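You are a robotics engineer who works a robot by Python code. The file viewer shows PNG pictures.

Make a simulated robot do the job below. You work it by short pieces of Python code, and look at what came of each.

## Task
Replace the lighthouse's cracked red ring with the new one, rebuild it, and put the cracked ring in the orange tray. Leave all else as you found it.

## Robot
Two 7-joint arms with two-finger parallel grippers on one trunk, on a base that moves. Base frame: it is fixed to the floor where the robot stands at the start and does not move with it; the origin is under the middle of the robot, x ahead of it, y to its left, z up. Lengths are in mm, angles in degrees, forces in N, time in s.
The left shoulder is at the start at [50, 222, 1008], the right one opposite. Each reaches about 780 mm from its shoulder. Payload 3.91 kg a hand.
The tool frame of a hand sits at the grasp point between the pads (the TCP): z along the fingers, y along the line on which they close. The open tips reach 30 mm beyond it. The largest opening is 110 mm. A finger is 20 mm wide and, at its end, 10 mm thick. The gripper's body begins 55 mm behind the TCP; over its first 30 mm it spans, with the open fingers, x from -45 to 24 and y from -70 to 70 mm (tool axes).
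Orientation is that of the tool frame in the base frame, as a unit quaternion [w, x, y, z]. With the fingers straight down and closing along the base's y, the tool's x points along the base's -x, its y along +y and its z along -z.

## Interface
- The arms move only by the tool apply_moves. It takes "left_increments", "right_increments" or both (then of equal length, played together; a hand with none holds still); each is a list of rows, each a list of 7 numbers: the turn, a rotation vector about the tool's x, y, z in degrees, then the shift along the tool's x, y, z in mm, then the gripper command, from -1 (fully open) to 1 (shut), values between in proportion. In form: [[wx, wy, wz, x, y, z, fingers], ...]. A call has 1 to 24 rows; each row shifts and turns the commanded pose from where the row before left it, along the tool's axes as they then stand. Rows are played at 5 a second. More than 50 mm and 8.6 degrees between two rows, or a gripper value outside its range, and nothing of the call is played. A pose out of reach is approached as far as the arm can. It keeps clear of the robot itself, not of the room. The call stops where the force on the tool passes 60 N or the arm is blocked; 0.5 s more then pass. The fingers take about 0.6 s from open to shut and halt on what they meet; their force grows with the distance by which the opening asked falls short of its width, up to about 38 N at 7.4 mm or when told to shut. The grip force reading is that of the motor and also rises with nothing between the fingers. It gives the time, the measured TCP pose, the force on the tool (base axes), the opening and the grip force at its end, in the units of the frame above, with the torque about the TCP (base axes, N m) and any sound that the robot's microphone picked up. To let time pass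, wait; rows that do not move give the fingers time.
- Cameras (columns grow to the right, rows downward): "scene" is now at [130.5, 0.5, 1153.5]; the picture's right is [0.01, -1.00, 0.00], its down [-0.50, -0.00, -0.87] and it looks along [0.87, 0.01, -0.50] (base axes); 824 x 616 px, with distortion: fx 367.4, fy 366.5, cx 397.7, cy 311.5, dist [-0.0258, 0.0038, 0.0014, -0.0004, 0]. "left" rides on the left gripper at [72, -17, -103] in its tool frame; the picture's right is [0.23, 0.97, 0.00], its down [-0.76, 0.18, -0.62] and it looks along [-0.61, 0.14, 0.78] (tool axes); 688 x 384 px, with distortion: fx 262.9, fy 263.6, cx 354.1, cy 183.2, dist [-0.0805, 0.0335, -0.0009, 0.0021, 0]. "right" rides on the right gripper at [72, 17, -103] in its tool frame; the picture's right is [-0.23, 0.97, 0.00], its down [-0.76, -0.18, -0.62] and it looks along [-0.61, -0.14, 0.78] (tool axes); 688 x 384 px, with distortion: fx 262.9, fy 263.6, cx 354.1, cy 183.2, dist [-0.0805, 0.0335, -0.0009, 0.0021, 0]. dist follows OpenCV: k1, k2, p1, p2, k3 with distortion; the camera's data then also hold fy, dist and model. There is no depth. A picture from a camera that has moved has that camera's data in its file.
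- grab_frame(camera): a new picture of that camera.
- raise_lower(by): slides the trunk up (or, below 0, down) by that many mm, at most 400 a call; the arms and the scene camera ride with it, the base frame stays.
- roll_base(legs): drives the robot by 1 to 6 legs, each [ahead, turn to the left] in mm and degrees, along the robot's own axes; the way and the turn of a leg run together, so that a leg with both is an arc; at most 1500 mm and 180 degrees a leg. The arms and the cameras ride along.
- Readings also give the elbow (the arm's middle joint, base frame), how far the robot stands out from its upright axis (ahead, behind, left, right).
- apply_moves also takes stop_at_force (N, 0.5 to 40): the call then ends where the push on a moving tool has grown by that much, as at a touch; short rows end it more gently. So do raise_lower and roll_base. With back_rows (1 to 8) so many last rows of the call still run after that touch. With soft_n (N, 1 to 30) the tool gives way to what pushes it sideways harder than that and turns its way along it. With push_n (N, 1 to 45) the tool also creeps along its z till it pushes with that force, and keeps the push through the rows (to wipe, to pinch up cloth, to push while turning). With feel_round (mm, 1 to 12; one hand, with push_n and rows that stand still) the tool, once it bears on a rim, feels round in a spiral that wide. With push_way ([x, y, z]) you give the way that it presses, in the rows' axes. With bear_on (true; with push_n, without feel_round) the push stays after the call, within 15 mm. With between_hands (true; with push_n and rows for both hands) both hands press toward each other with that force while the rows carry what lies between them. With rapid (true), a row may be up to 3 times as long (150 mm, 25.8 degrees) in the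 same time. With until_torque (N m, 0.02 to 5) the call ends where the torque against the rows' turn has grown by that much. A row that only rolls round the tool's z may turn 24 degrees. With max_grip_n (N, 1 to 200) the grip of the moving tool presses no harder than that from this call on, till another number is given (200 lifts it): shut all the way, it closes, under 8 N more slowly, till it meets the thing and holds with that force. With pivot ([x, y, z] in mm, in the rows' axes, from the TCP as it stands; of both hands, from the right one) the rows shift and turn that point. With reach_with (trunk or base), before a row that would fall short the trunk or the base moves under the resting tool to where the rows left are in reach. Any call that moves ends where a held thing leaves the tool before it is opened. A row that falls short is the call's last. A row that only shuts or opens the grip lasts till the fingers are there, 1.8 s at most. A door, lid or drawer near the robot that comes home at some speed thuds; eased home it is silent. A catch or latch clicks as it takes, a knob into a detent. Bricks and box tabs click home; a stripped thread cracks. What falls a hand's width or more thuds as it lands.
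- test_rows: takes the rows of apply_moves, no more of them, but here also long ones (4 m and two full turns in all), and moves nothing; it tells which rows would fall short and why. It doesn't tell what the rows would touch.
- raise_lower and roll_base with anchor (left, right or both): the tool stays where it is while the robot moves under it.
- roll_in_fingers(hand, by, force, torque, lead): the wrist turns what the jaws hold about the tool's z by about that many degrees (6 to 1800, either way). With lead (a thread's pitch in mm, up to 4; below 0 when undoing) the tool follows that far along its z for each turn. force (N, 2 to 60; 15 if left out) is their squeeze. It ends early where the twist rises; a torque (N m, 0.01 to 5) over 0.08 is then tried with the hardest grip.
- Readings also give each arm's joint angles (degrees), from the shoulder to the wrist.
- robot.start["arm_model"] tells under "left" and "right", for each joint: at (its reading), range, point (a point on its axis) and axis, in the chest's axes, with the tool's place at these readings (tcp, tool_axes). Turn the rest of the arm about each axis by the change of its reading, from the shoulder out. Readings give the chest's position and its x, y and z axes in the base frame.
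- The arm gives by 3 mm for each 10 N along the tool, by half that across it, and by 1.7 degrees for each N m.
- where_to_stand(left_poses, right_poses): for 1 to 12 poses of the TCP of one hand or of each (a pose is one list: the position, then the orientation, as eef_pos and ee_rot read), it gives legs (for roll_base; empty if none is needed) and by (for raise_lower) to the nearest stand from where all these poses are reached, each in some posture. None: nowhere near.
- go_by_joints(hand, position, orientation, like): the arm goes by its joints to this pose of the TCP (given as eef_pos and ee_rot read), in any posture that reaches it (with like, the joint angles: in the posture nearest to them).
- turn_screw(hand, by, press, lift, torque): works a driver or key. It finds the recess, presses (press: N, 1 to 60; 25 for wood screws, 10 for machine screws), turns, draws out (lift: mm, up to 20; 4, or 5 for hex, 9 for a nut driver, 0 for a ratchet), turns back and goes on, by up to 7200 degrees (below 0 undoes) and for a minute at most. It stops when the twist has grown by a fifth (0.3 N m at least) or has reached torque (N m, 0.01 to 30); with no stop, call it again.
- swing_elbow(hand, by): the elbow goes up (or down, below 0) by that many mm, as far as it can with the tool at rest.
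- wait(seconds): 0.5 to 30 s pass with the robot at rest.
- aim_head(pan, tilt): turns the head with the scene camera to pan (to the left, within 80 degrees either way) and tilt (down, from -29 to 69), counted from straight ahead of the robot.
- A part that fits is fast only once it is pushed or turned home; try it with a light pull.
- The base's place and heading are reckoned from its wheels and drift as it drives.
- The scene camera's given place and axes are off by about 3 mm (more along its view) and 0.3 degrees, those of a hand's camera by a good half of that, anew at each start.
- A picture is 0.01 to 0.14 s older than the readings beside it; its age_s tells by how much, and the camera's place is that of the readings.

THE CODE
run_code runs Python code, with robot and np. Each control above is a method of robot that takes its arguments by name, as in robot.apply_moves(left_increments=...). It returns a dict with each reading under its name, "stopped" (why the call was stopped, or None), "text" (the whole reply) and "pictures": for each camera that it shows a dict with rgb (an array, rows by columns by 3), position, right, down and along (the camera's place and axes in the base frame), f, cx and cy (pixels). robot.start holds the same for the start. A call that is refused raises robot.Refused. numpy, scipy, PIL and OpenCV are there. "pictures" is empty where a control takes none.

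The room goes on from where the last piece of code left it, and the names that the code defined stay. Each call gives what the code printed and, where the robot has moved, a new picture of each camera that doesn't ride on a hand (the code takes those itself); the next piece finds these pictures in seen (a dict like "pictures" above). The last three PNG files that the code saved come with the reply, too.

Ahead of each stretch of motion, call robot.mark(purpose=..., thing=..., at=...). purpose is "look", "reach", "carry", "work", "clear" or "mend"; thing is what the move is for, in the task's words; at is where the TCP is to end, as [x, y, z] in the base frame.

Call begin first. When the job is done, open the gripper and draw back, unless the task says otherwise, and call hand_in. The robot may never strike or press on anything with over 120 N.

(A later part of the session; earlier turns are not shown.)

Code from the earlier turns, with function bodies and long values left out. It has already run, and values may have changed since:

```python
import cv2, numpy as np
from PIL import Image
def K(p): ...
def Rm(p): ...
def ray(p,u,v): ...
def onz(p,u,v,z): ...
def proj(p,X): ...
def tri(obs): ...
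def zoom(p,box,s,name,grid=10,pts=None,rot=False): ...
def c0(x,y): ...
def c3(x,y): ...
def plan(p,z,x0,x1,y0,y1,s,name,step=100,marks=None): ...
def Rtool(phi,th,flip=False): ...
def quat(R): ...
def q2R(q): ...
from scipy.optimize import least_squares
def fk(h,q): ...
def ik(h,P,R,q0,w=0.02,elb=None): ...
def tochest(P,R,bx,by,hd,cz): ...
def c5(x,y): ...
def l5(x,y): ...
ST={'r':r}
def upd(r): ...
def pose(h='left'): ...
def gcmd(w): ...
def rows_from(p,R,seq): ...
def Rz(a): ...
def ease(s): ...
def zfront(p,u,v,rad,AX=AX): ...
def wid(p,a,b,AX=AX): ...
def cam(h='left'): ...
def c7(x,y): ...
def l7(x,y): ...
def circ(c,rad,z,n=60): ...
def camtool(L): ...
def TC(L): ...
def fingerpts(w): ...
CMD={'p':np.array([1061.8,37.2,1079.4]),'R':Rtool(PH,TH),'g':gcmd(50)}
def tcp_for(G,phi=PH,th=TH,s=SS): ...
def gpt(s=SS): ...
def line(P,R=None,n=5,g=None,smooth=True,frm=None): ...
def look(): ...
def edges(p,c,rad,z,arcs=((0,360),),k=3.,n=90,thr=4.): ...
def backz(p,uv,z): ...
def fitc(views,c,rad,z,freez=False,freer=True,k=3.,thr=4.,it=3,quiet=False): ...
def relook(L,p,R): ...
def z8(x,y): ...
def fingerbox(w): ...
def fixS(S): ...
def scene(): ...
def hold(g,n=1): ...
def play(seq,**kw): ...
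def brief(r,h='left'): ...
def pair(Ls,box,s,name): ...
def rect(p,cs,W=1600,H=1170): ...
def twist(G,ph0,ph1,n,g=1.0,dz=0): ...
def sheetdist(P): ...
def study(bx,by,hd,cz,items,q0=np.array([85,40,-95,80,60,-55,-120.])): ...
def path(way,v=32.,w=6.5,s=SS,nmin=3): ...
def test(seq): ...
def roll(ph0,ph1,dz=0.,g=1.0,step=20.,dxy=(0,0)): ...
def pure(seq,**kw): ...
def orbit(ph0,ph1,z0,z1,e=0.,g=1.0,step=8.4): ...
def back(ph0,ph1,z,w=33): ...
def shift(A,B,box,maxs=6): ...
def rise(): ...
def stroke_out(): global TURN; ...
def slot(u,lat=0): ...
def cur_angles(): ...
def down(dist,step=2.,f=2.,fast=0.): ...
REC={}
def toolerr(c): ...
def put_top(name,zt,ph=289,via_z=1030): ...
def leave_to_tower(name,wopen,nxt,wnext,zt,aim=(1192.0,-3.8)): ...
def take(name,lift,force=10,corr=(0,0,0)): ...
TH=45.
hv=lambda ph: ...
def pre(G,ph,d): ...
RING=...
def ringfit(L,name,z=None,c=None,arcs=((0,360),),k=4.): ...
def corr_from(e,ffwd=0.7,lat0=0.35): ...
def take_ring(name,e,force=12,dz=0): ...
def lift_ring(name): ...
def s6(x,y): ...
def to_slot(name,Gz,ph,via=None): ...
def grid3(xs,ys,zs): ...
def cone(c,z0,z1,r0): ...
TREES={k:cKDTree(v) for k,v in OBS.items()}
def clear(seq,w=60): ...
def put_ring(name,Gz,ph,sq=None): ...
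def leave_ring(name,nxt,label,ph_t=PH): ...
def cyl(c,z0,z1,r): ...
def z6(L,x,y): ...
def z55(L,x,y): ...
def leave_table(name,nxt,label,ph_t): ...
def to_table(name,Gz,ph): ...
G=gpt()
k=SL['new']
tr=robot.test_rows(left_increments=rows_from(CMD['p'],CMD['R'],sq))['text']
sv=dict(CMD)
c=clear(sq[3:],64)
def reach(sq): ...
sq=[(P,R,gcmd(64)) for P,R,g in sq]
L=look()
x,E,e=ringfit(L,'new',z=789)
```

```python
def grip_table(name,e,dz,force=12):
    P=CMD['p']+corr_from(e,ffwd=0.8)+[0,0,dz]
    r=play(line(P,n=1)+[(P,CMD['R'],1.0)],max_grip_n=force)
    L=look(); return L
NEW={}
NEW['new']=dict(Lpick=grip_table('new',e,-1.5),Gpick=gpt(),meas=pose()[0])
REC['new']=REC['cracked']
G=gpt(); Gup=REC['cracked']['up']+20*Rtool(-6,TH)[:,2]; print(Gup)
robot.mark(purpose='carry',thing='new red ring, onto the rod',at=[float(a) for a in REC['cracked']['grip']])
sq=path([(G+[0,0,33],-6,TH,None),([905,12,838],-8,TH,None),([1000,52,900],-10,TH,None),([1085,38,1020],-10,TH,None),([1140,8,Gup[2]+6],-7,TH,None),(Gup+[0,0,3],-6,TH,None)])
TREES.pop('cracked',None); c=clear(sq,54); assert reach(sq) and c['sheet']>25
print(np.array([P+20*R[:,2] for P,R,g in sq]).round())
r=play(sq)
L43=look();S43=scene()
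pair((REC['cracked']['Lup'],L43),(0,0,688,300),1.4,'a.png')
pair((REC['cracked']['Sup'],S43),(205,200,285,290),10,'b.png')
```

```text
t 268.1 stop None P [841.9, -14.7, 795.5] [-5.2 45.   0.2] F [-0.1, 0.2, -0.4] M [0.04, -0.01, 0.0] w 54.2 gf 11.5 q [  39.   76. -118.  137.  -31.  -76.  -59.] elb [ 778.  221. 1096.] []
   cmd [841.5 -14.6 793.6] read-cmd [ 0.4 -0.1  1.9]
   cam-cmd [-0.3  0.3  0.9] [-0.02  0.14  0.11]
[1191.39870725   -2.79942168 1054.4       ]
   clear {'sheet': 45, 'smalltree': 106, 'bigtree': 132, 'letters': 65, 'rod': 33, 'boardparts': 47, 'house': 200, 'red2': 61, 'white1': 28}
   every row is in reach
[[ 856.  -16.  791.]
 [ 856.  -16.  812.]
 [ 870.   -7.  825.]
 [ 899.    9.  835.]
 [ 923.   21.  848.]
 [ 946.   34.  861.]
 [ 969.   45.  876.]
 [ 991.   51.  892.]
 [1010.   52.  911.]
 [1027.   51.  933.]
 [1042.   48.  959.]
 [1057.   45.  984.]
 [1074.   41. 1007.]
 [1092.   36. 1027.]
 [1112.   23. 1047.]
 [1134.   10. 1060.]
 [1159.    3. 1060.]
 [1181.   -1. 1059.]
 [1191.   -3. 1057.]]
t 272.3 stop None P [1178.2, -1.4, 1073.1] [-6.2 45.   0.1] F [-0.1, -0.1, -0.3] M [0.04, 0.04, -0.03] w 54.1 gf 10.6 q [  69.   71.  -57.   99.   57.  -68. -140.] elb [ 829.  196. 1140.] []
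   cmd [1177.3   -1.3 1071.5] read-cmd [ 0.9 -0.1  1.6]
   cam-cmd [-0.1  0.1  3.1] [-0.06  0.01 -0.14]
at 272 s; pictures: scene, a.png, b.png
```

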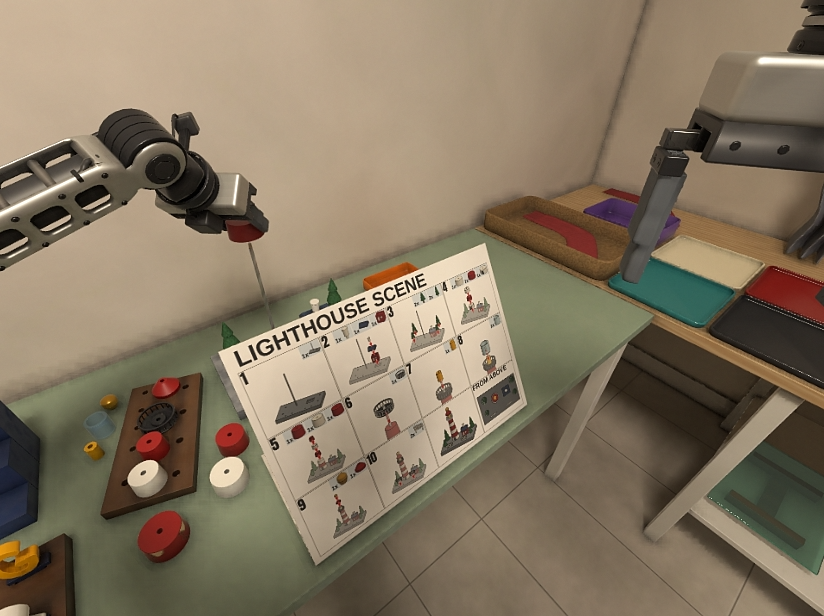

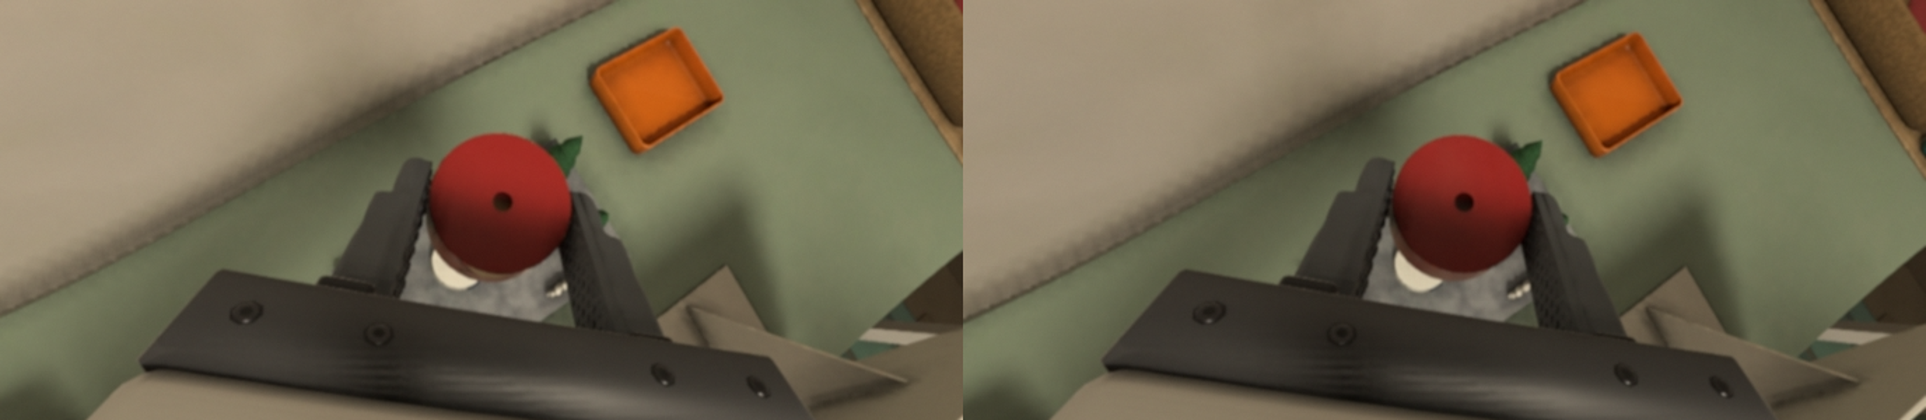

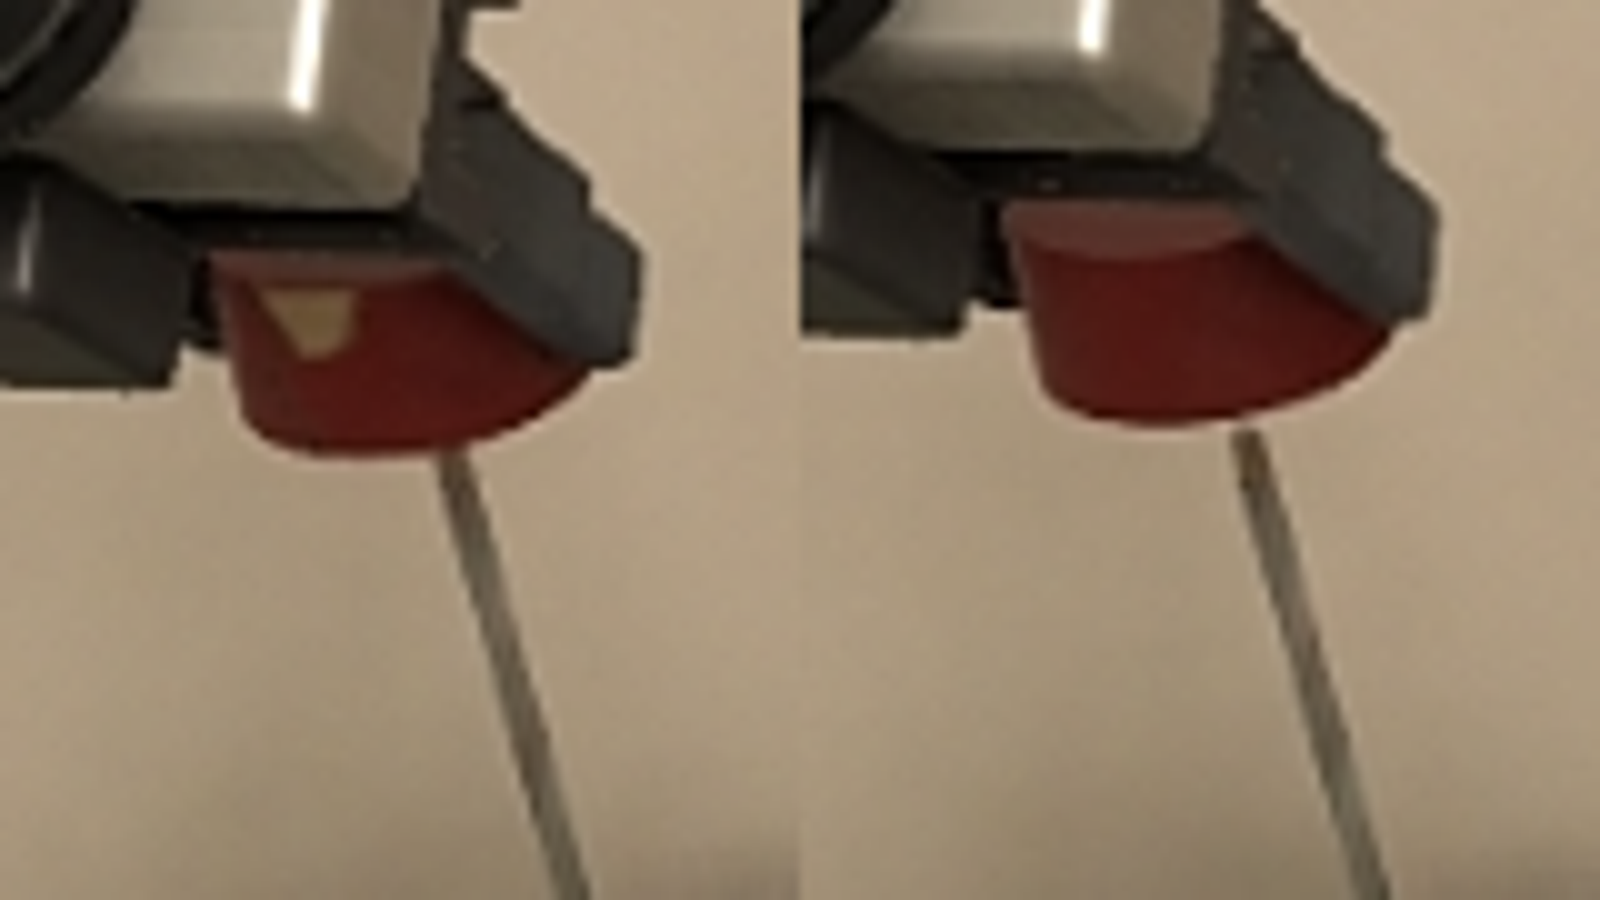

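```python
Ln=look(); Sn=scene()
pair([REC['cracked']['Lup'],Ln],(240,40,480,300),3,'a.png')
u,v=proj(Sn,[1191.4,-3.5,1035])[0]; print(u,v)
pair([REC['cracked']['Sup'],Sn],(int(u)-35,int(v)-35,int(u)+35,int(v)+35),9,'b.png')
Image.fromarray(Ln['rgb']).resize((1376,768)).save('c.png')
for k,v in REC.items():
    print(k,{kk:np.round(vv,1).tolist() for kk,vv in v.items() if not isinstance(vv,dict)})
```

```text
cam-cmd [-0.1  0.1  3.1] [-0.06  0.01 -0.14]
246.2584893611187 236.63107993872407
knob {'put': [1067.3, 278.6, 797.4], 'ph': 289}
roof {'grip': [1192.3, -3.7, 1020.8], 'meas': [1192.0, -3.4, 1020.8], 'up': [1192.3, -3.7, 1070.8], 'put': [1092.4, 181.5, 808.0], 'ph': 289}
glass {'grip': [1191.5, -3.4, 1004.5], 'meas': [1191.8, -5.2, 1006.3], 'w': 33.7, 'up': [1191.5, -3.4, 1084.5], 'put': [1015.3, 260.6, 809.0], 'ph': 289}
lamp {'grip': [1191.3, -3.0, 1002.0], 'meas': [1191.3, -2.8, 1004.0], 'w': 17.5, 'up': [1191.3, -3.0, 1082.0], 'put': [970.0, 244.9, 800.9], 'ph': 289}
gallery {'grip': [1192.4, -3.7, 983.5], 'meas': [1192.7, -4.6, 985.5], 'w': 56.8, 'up': [1192.4, -3.7, 1069.5], 'put': [1021.6, 157.0, 812.4], 'ph': 289}
red3 {'grip': [1178.1, 0.4, 957.6], 'G': [1191.7, -3.3, 943.5], 'meas': [1177.6, 1.5, 956.6], 'w': 36.3, 'up': [1178.1, 0.4, 1069.6], 'put': [952.1, 134.0, 811.6], 'Gput': [965.8, 137.7, 797.5], 'ph': 15}
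white2 {'grip': [1177.3, 0.3, 927.6], 'G': [1191.0, -3.3, 913.5], 'meas': [1177.9, 0.7, 929.2], 'w': 40.1, 'up': [1177.3, 0.3, 1067.6], 'put': [902.4, 115.5, 811.3], 'Gput': [915.7, 120.3, 797.1], 'ph': 20}
red2 {'grip': [1177.6, 1.6, 900.4], 'G': [1191.3, -2.1, 886.3], 'meas': [1178.5, 0.8, 901.3], 'w': 44.0, 'up': [1177.6, 1.6, 1068.4], 'put': [974.9, 27.0, 793.7], 'Gput': [989.0, 27.0, 779.6], 'ph': 0}
white1 {'grip': [1177.7, -1.9, 873.3], 'G': [1191.7, -3.9, 859.2], 'meas': [1176.6, -0.9, 872.8], 'w': 49.3, 'up': [1177.7, -1.9, 1069.3], 'put': [911.9, 11.5, 794.2], 'Gput': [926.0, 10.0, 780.1], 'ph': -6}
cracked {'grip': [1177.3, -1.3, 844.5], 'G': [1191.4, -2.8, 830.4], 'meas': [1177.0, -1.5, 842.4], 'w': 53.7, 'up': [1177.3, -1.3, 1068.5], 'put': [831.5, 63.9, 791.8], 'Gput': [845.0, 68.0, 777.7], 'ph': 17}
new {'grip': [1177.3, -1.3, 844.5], 'G': [1191.4, -2.8, 830.4], 'meas': [1177.0, -1.5, 842.4], 'w': 53.7, 'up': [1177.3, -1.3, 1068.5], 'put': [831.5, 63.9, 791.8], 'Gput': [845.0, 68.0, 777.7], 'ph': 17}
at 272 s; pictures: a.png, b.png, c.png
```

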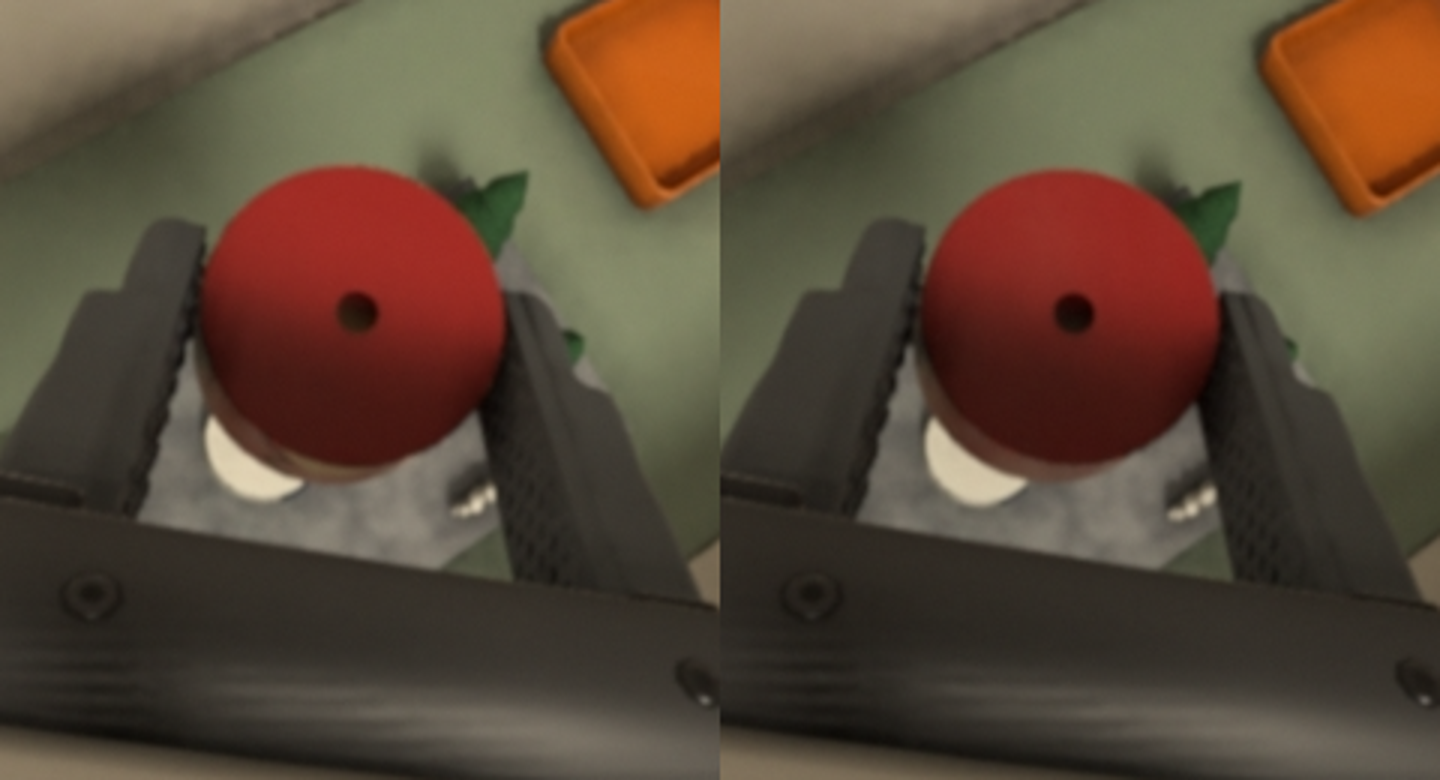

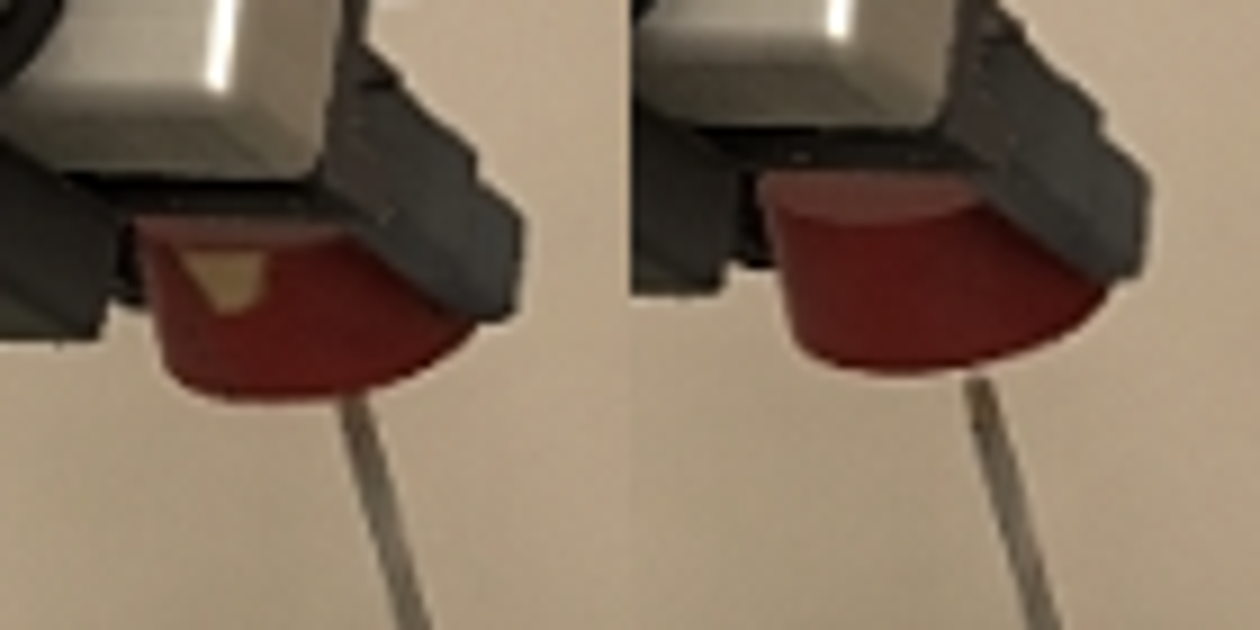

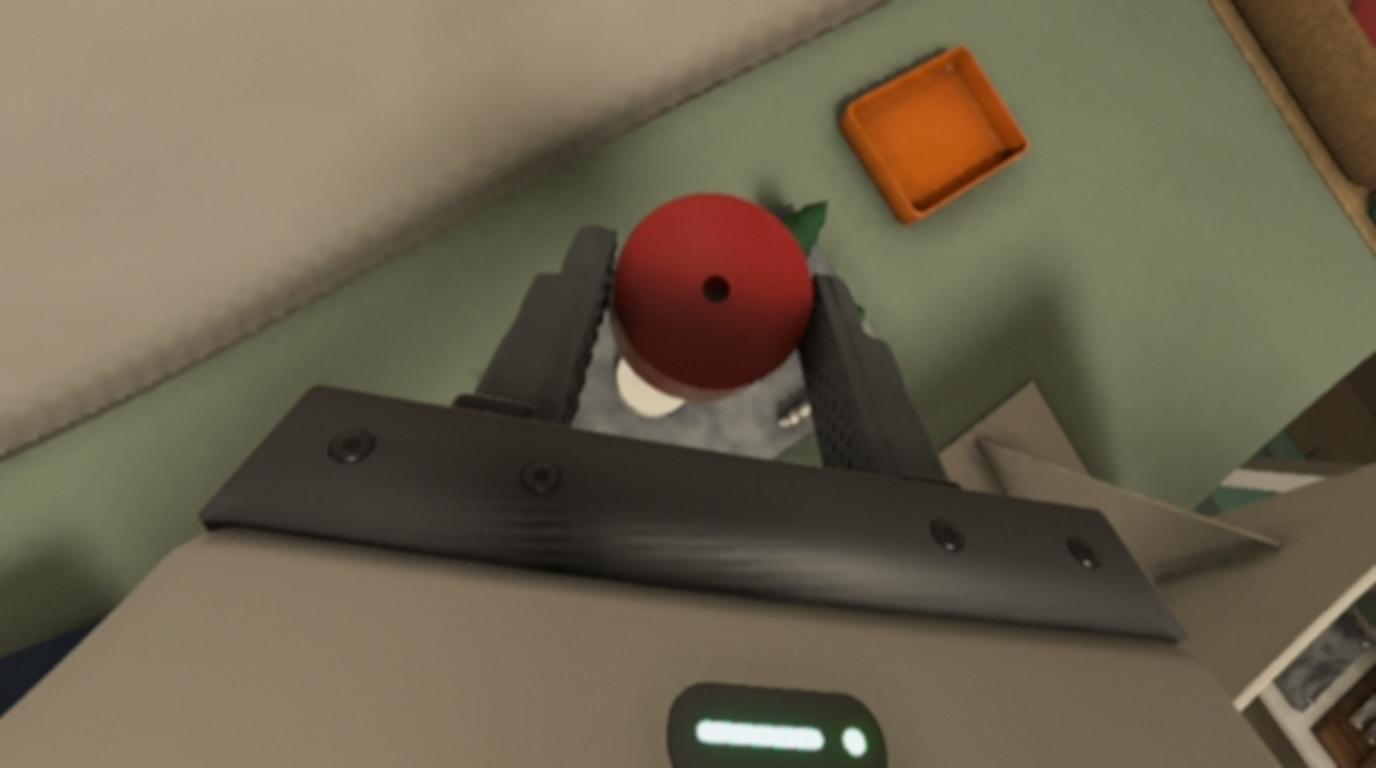

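```python
Lr=REC['cracked']['Lup']
G0=REC['cracked']['up']+20*CMD['R'][:,2]
xr,Er=fitc([(Lr,((0,360),))],G0[:2],25.8,G0[2]+10,freez=True,freer=False,k=4)
xn,En=fitc([(Ln,((0,360),))],gpt()[:2],25.8,gpt()[2]+8,freez=True,freer=False,k=4)
for L,x in ((Lr,xr),(Ln,xn)):
    fitc([(L,((0,360),))],x[:2],3.5,x[3],k=2)
    fitc([(L,((110,250),))],(1191.4,-3.5),28,812,k=4,freer=False)
print('tray',shift(Lr,Ln,(415,20,520,115)),'plate',shift(Lr,Ln,(385,195,405,218)),'white',shift(Lr,Ln,(303,190,325,212)), 'tree',shift(Lr,Ln,(400,90,422,112)))
print(np.round(Lr['raw'][0],1),np.round(Ln['raw'][0],1), np.round(Lr['position'],1), np.round(Ln['position'],1))
Sr=REC['cracked']['Sup']
u,v=246,237
print('scene rod',shift(Sr,Sn,(u+3,v+15,u+20,v+34)),'finger',shift(Sr,Sn,(u+12,v-25,u+28,v-3)),'ring',shift(Sr,Sn,(u-22,v,u-2,v+14)))
print(np.round(Sn['position'],1), np.round(Sr['position'],1))
```

```text
fit x,y,r,z [1191.4    -3.34   25.8  1065.17] n 87 med 0.11
fit x,y,r,z [1191.89   -3.29   25.8  1065.44] n 89 med 0.11
fit x,y,r,z [1191.51   -3.38    3.45 1065.17] n 90 med 0.03
fit x,y,r,z [1192.06   -4.09   28.    812.  ] n 32 med 0.18
fit x,y,r,z [1191.97   -3.3     3.43 1065.44] n 90 med 0.03
fit x,y,r,z [1190.04   -3.61   28.    812.  ] n 33 med 0.26
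tray [-2.42  2.93] plate [-1.49  1.11] white [-0.28  1.13] tree [-2.27  3.39]
[1157.5   18.9 1190.4] [1157.3   18.2 1198.4] [1157.3   17.9 1192.3] [1157.3   17.9 1195.3]
scene rod [-0.02 -0.  ] finger [-0.6  -4.77] ring [-0.09 -3.17]
[ 645.  -244.3 1305.9] [ 644.9 -244.3 1306. ]
at 272 s; pictures: none, as the robot has not moved
```

```python
from scipy.ndimage import gaussian_filter1d, map_coordinates
def sceneavg(n=6):
    Ss=[scene() for i in range(n)]; S=dict(Ss[0]); S['rgb']=np.mean([s['rgb'].astype(float) for s in Ss],0).round().astype('u1'); return S
def sil(S,c,zb,rb,zt,rt,a_arc=(-80,40),side=True):
    o=np.array(S['position']); d=np.array(c[:2])-o[:2]; a0=np.arctan2(d[1],d[0])
    A=a0+np.pi+np.radians(np.arange(a_arc[0],a_arc[1],6))
    P=[np.c_[c[0]+rb*np.cos(A),c[1]+rb*np.sin(A),np.full(len(A),zb)]]
    T=[np.c_[-np.sin(A),np.cos(A),0*A]]
    if side:
        al=a0+np.pi/2+0.04; s=np.linspace(.15,.85,10); r=rb+(rt-rb)*s
        P.append(np.c_[c[0]+r*np.cos(al),c[1]+r*np.sin(al),zb+(zt-zb)*s]); T.append(np.tile([(rt-rb)*np.cos(al),(rt-rb)*np.sin(al),zt-zb],(10,1))/28)
    P=np.concatenate(P);T=np.concatenate(T); u=proj(S,P); t=proj(S,P+T*.1)-u; n=np.c_[t[:,1],-t[:,0]]; n/=np.linalg.norm(n,axis=1)[:,None]
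    return u,n
def edge1(S,u,n,k=2.5):
    img=S['rgb'].astype(float); ss=np.arange(-k-1,k+1.01,.125); out=[];w=[]
    for ui,ni in zip(u,n):
        q=ui+ss[:,None]*ni
        pr=np.stack([map_coordinates(img[...,ch],[q[:,1],q[:,0]],order=1) for ch in range(3)],1)
        g=np.linalg.norm(gaussian_filter1d(pr,5,axis=0,order=1,mode='nearest'),axis=1)*8
        i=np.argmax(g[8:-8])+8; out.append(ui+ss[i]*ni); w.append(g[i])
    return np.array(out),np.array(w)
def rodlat(S,z0=985,z1=1015,c=(1191.4,-3.5)):
    o=np.array(S['position']); d=np.array(c)-o[:2]; d/=np.linalg.norm(d); l=np.array([-d[1],d[0]])
    ss=np.arange(-10,10.01,.25); img=S['rgb'].astype(float).mean(2); res=[]
    for z in np.arange(z0,z1,1.):
        q=proj(S,np.c_[np.array(c)+ss[:,None]*l,np.full(len(ss),z)]); pr=map_coordinates(img,[q[:,1],q[:,0]],order=1)
        bg=np.interp(ss,[-9,9],[pr[:8].mean(),pr[-8:].mean()]); w=bg-pr; 
        cs=w/w.max(); i=np.where(cs>.4)[0]; res.append((ss[i[0]]+ss[i[-1]])/2)
    return np.mean(res),d,l
def silfit(S,name,zb,c=(1191.4,-3.5),a_arc=(-80,50),png=None):
    zt,rt,rb=RING[name]; o=np.array(S['position']); d=np.array(c)-o[:2]; d/=np.linalg.norm(d); l=np.array([-d[1],d[0]])
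    x=np.array([0.,zb])
    for it in range(3):
        u,n=sil(S,np.array(c)+x[0]*l,x[1],rb,x[1]+28,rt,a_arc); e,w=edge1(S,u,n,k=3 if it==0 else 1.5)
        def f(y):
            uu,nn=sil(S,np.array(c)+y[0]*l,y[1],rb,y[1]+28,rt,a_arc); return ((e-uu)*nn).sum(1)
        s=least_squares(f,x,loss='cauchy',f_scale=.25,diff_step=None); x=s.x
    rl=rodlat(S)[0]
    print('  ring lat(left+)',x[0].round(2),'zb',x[1].round(1),'rod lat',round(rl,2),'ring-rod',round(x[0]-rl,2),'med',np.median(abs(s.fun)).round(2))
    if png:
        u0,v0=proj(S,[*c,1035])[0].astype(int); zoom(S,(u0-30,v0-30,u0+30,v0+30),12,png,pts=np.r_[e])
    return x,rl
Sn=sceneavg()
silfit(Sr,'cracked',1035,png='a.png'); silfit(Sn,'new',1040,png='b.png')
for nm,zb in (('white1',1036),('red2',1036),('white2',1036),('red3',1036)): print(nm); silfit(REC[nm]['Sup'],nm,zb)
```

```text
ring lat(left+) -0.09 zb 1034.1 rod lat -1.47 ring-rod 1.38 med 0.12
  ring lat(left+) -1.25 zb 1039.5 rod lat -1.42 ring-rod 0.17 med 0.13
white1
  ring lat(left+) -2.21 zb 1037.5 rod lat -1.55 ring-rod -0.65 med 0.11
red2
  ring lat(left+) -1.8 zb 1034.7 rod lat -1.63 ring-rod -0.17 med 0.12
white2
  ring lat(left+) -1.43 zb 1034.0 rod lat -1.45 ring-rod 0.02 med 0.1
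red3
  ring lat(left+) -1.81 zb 1034.2 rod lat -1.4 ring-rod -0.41 med 0.12
at 272 s; pictures: a.png, b.png
```

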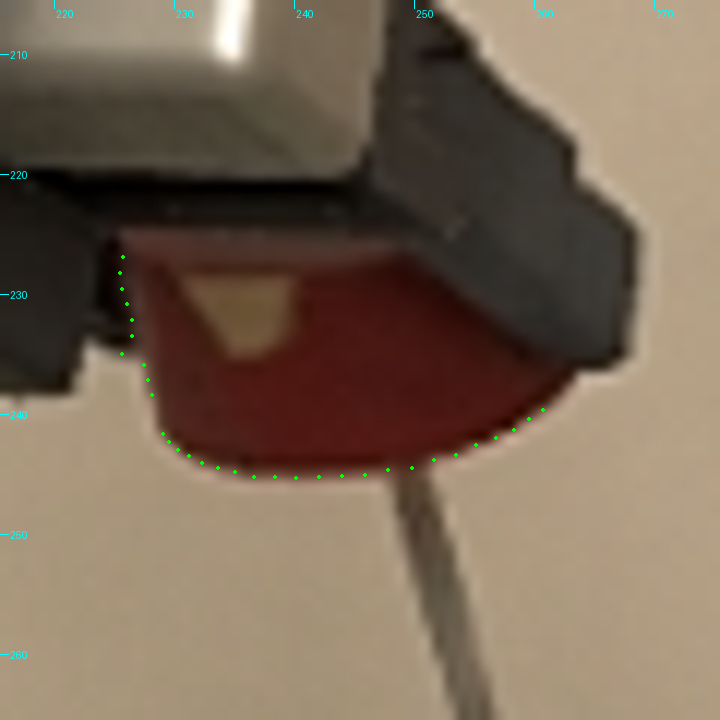

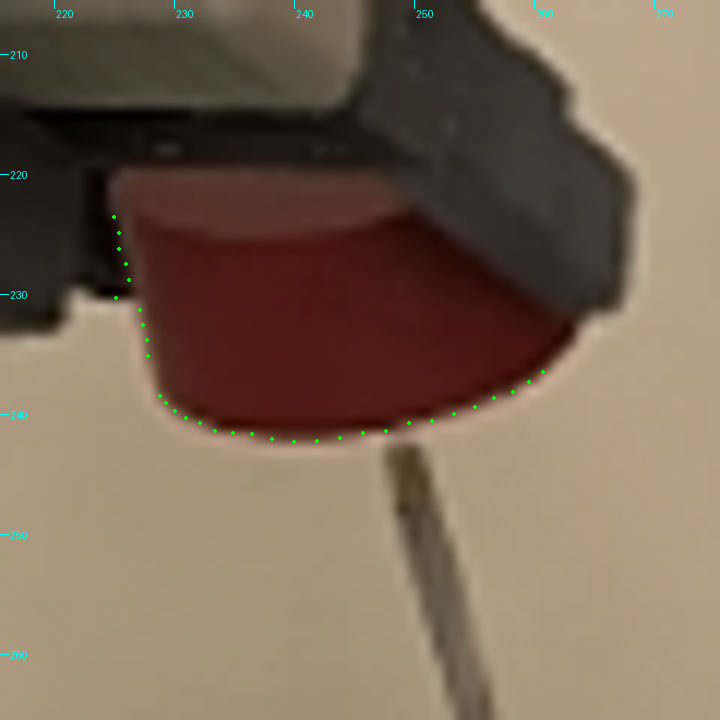

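```python
robot.mark(purpose='carry',thing='new red ring onto the rod',at=[1176.5,-1.6,846])
P0=CMD['p'].copy(); R0=CMD['R']; c=np.array([-0.9,-0.3,0])
sq=[(P0+c*min(1,(i+1)/1.)+[0,0,-d],R0,1.0) for i,d in enumerate([4,8,11,13,15,17,19,21,24,28,33,38])]
r=play(sq,stop_at_force=4)
L=look(); S=scene()
u0,v0=proj(S,[1191.4,-3.5,1020])[0].astype(int); zoom(S,(u0-35,v0-35,u0+35,v0+35),10,'a.png'); zoom(L,(270,70,450,240),4,'b.png')
```

```text
t 275.1 stop None P [1175.7, -0.7, 1035.1] [-6.5 44.9  0.2] F [-0.4, 0.5, -0.7] M [0.01, -0.01, -0.01] w 54.1 gf 11.0 q [  64.   72.  -59.  100.   54.  -63. -136.] elb [ 824.  200. 1133.] []
   cmd [1176.4   -1.6 1033.5] read-cmd [-0.7  0.9  1.6]
   cam-cmd [-0.4  1.3  2.8] [-0.06 -0.01 -0.11]
at 275 s; pictures: scene, a.png, b.png
```

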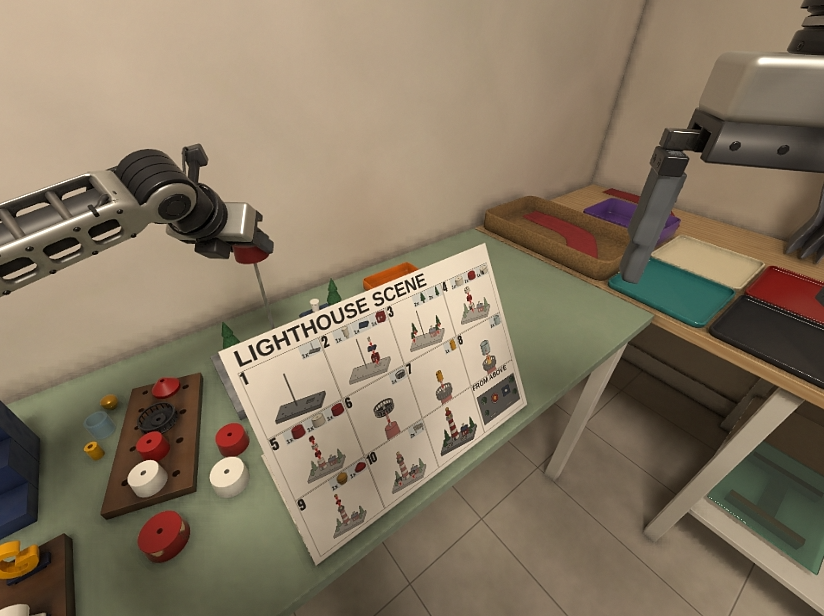

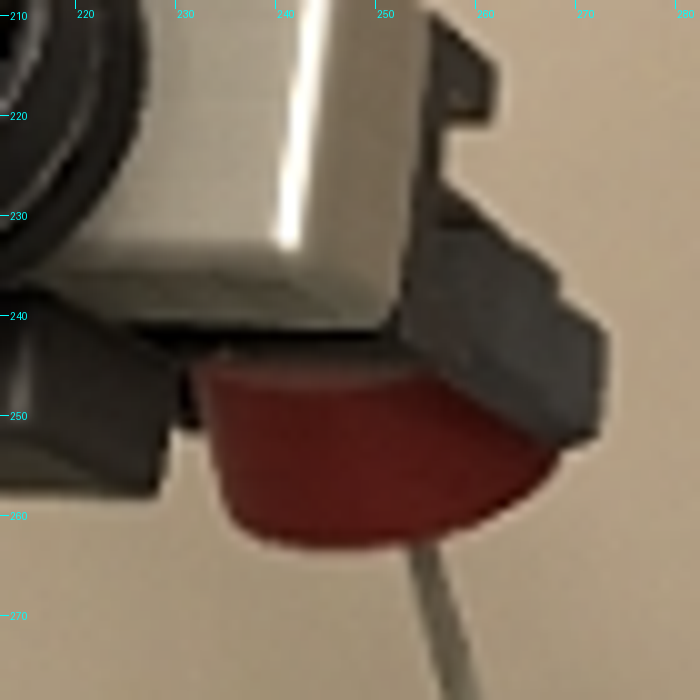

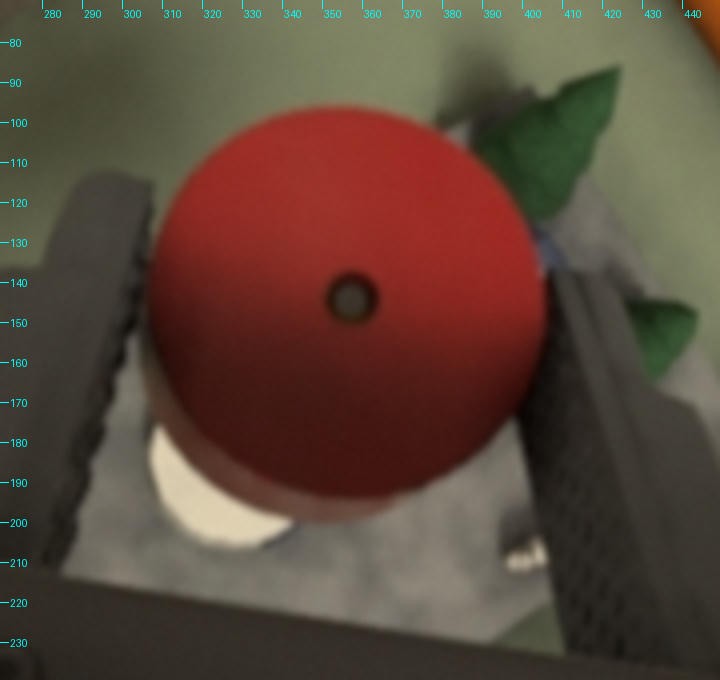

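```python
P0=CMD['p'].copy(); P1=np.array([1176.7,-1.5,853.])
sq=line(P1,n=10,smooth=False)+[(P1-[0,0,d],R0,1.0) for d in (3,5,7,9,11,13,15)]
r=play(sq,stop_at_force=4)
L=look(); zoom(L,(200,20,520,260),3,'b.png')
x,E=fitc([(L,((0,360),))],gpt()[:2],25.8,gpt()[2]+8,freez=True,freer=False,k=4); print('top above G',x[3]-gpt()[2])
```

```text
t 284.1 stop stopped in row 16 (left hand): the force on the tool changed by as much as was asked; the commanded pose now lies on the row's line, as far along as the tool got P [1177.5, -0.3, 846.6] [-6.2 44.8  0.1] F [-0.4, 0.4, 1.0] M [0.05, -0.02, -0.02] w 54.1 gf 10.8 q [  45.   64.  -66.   88.   32.  -40. -122.] elb [ 826.  179. 1068.] []
   STOPPED cmd [1176.7   -1.5  847.1]
   cam-cmd [-0.5  0.4  0.5] [-0.06 -0.16 -0.05]
fit x,y,r,z [1191.33   -3.43   25.8   840.83] n 86 med 0.09
top above G 7.907639537544583
at 284 s; pictures: scene, b.png
```

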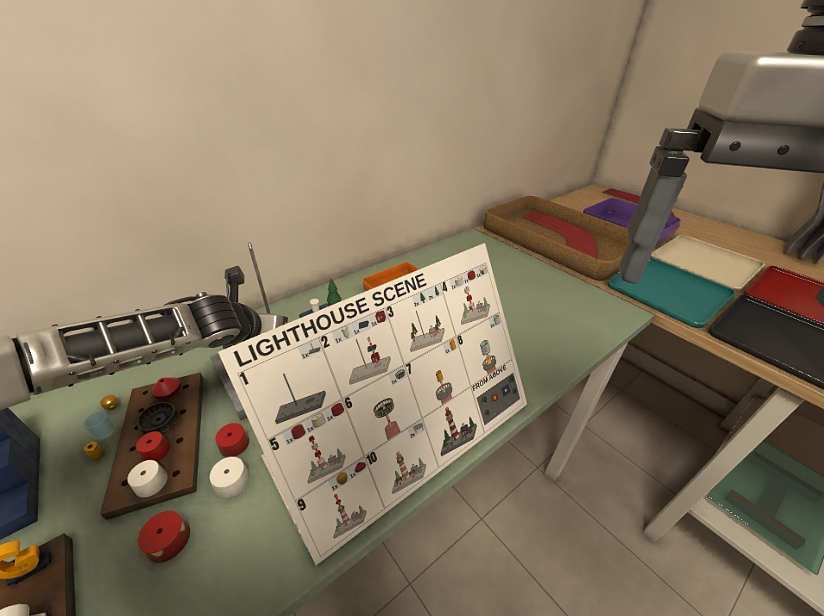

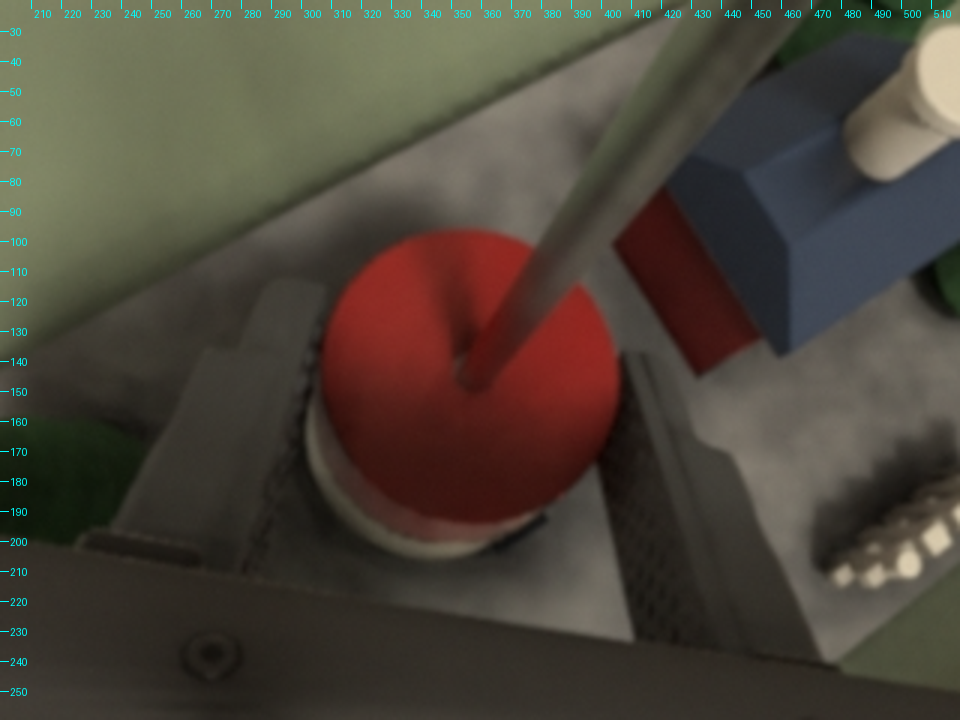

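```python
NEW['new']['seat']=CMD['p'].copy(); NEW['new']['Lseat']=L
print(list(TREES.keys()))
G=gpt(); g=gcmd(66)
Gw=REC['white1']['Gput']+[0,0,-0.5]
way=[(pre(G,-6,55),-6,45,g),((1050,8,880),-6,45,g),((945,9,842),-6,45,g),(Gw+[-2,0,28],-6,45,g),(Gw,-6,45,g)]
g_old=CMD['g']; CMD['g']=g
sq=path(way); CMD['g']=g_old
print(len(sq)); clear(sq,66); test(sq)
print(np.array([(p+20*R[:,2]) for p,R,_ in sq]).round(0))
```

```text
['smalltree', 'bigtree', 'letters', 'rod', 'boardparts', 'house', 'red2', 'white1']
14
   clear {'sheet': 11, 'smalltree': 17, 'bigtree': 22, 'letters': 84, 'rod': 18, 'boardparts': 39, 'house': 19, 'red2': 24, 'white1': 7}
14 rows: every row is in reach
[[1185.   -2.  841.]
 [1170.   -1.  860.]
 [1149.    1.  872.]
 [1123.    4.  876.]
 [1094.    6.  879.]
 [1065.    8.  880.]
 [1037.    8.  879.]
 [1008.    8.  873.]
 [ 980.    9.  863.]
 [ 955.    9.  850.]
 [ 936.    9.  833.]
 [ 924.   10.  807.]
 [ 925.   10.  788.]
 [ 926.   10.  780.]]
at 284 s; pictures: scene
```

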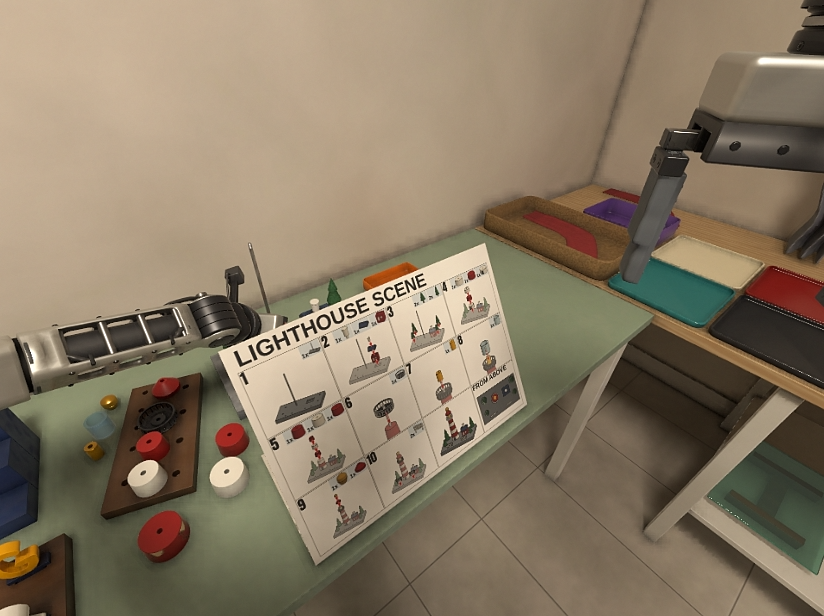

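```python
way=[(pre(G,-6,55),-6,45,g),((1060,22,882),-6,45,g),((965,28,835),-6,45,g),(Gw+[0,2,26],-6,45,g),(Gw,-6,45,g)]
g_old=CMD['g']; CMD['g']=g
sq=path(way,v=30); CMD['g']=g_old
res=clear(sq,66); ok=reach(sq)
if ok and res['sheet']>=16 and min(v for k,v in res.items() if k!='white1')>=14:
    robot.mark(purpose='clear',thing='new red ring, seated',at=[float(a) for a in CMD['p']])
    r=play(hold(g,2))
    robot.mark(purpose='reach',thing='first white ring',at=[float(a) for a in sq[-1][0]])
    r=play(sq)
    L=look(); zoom(L,(200,20,520,260),3,'b.png')
    x,E=fitc([(L,((0,360),))],gpt()[:2],23.9,789,freez=True,freer=False,k=5); print('top above G',x[3]-gpt()[2]); toolerr(x)
```

```text
clear {'sheet': 30, 'smalltree': 17, 'bigtree': 22, 'letters': 84, 'rod': 18, 'boardparts': 35, 'house': 19, 'red2': 24, 'white1': 6}
   every row is in reach
t 284.9 stop None P [1177.5, -0.3, 846.5] [-6.2 44.8  0.1] F [-0.1, 0.3, -0.1] M [-0.01, -0.01, 0.02] w 65.9 gf 0.0 q [  45.   64.  -66.   88.   32.  -40. -122.] elb [ 826.  179. 1068.] []
   cmd [1176.7   -1.5  847.1] read-cmd [ 0.8  1.2 -0.6]
t 288.0 stop None P [911.4, 11.3, 792.8] [-6.2 44.8  0.1] F [-0.1, 0.0, 0.4] M [-0.02, -0.02, 0.01] w 65.9 gf 0.0 q [ 18.  83. -83. 130. -23. -58. -66.] elb [ 752.  240. 1121.] []
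   cmd [911.9  11.5 793.7] read-cmd [-0.5 -0.2 -0.9]
   cam-cmd [-1.   1.   0.5] [-0.02 -0.21 -0.1 ]
fit x,y,r,z [927.93   9.28  23.9  788.71] n 90 med 0.09
top above G 9.139560946005076
   err fwd,lat [2.   0.52] xy [ 1.93 -0.72]
at 288 s; pictures: scene, b.png
```

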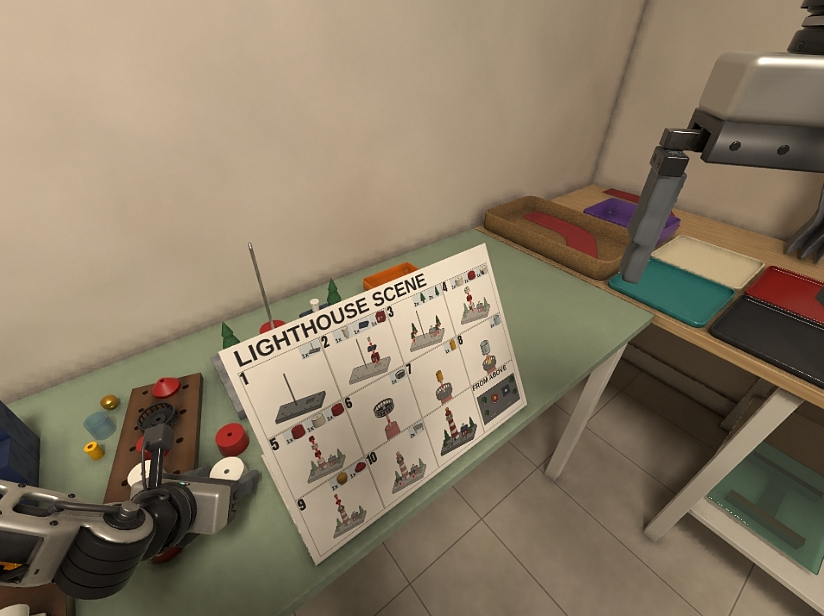

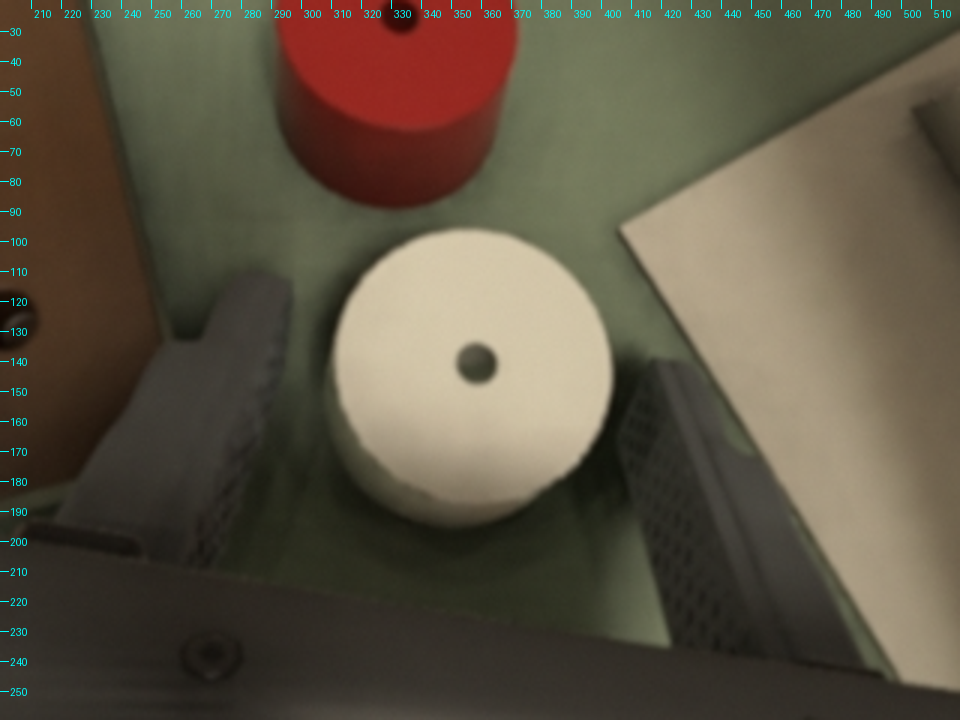

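```python
TREES.pop('white1',None)
def inhand(L,name,r=None,dz=9):
    rt=RING[name][1] if r is None else r
    x,E=fitc([(L,((0,360),))],gpt()[:2],rt,gpt()[2]+dz,freez=True,freer=False,k=5)
    d=np.r_[x[:2],x[3]]-gpt(); dl=CMD['R'].T@d; print('   top centre - G',d.round(2)); return dl
TGT=np.array([1191.1,-3.6])
def over_rod(dl,ph,zb=1035.5):
    d=Rtool(ph,45)@dl
    return np.r_[TGT-d[:2], zb+28-d[2]]
robot.mark(purpose='reach',thing='first white ring',at=[float(a) for a in CMD['p']+[1.4,-0.3,0]])
L=grip_table('white1',np.array([1.8,0.52]),0.0,force=12)
dl=inhand(L,'white1'); DL={'white1':dl}
Gt=over_rod(dl,-6); G=gpt()
way=[(G+[0,1,33],-6,45,None),((1000,45,900),-6,45,None),((1085,35,1020),-6,45,None),((1145,8,Gt[2]+7),-6,45,None),(Gt,-6,45,None)]
sq=path(way,v=32); res=clear(sq,50); ok=reach(sq)
w=ST['r']['left_grip_width']
if ok and 47.5<w<51 and min(res.values())>=14:
    robot.mark(purpose='carry',thing='first white ring onto the rod',at=[float(a) for a in sq[-1][0]])
    r=play(sq)
    L=look(); dl=inhand(L,'white1'); S=sceneavg(); silfit(S,'white1',1038,png='a.png'); zoom(L,(270,70,450,240),4,'b.png')
```

```text
t 289.9 stop None P [913.6, 11.5, 793.5] [-6.2 44.9  0.1] F [-0.2, 1.3, 0.1] M [0.04, -0.01, 0.02] w 49.0 gf 10.7 q [ 18.  83. -83. 129. -22. -57. -66.] elb [ 752.  240. 1121.] []
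   cmd [913.3  11.2 793.7] read-cmd [ 0.3  0.3 -0.2]
   cam-cmd [-1.4 -0.5 -0.2] [-0.04 -0.05 -0.15]
fit x,y,r,z [927.46   9.09  23.9  788.42] n 88 med 0.1
   top centre - G [ 0.04 -0.59  8.85]
   clear {'sheet': 33, 'smalltree': 107, 'bigtree': 137, 'letters': 85, 'rod': 30, 'boardparts': 42, 'house': 198, 'red2': 21}
   every row is in reach
t 293.8 stop None P [1176.3, 0.1, 1066.7] [-6.2 44.9  0.1] F [0.3, 0.3, -0.5] M [0.03, 0.0, -0.05] w 49.1 gf 11.2 q [  50.   65.  -32.  100.   51.  -75. -145.] elb [ 831.  182. 1099.] []
   cmd [1177.    -1.5 1068.8] read-cmd [-0.7  1.6 -2.1]
   cam-cmd [-0.7  1.3 -1.2] [-0.07 -0.1  -0.03]
fit x,y,r,z [1190.98   -3.55   23.9  1063.79] n 90 med 0.12
   top centre - G [-0.08 -0.54  9.14]
  ring lat(left+) -0.08 zb 1034.5 rod lat -1.47 ring-rod 1.39 med 0.13
at 294 s; pictures: scene, a.png, b.png
```

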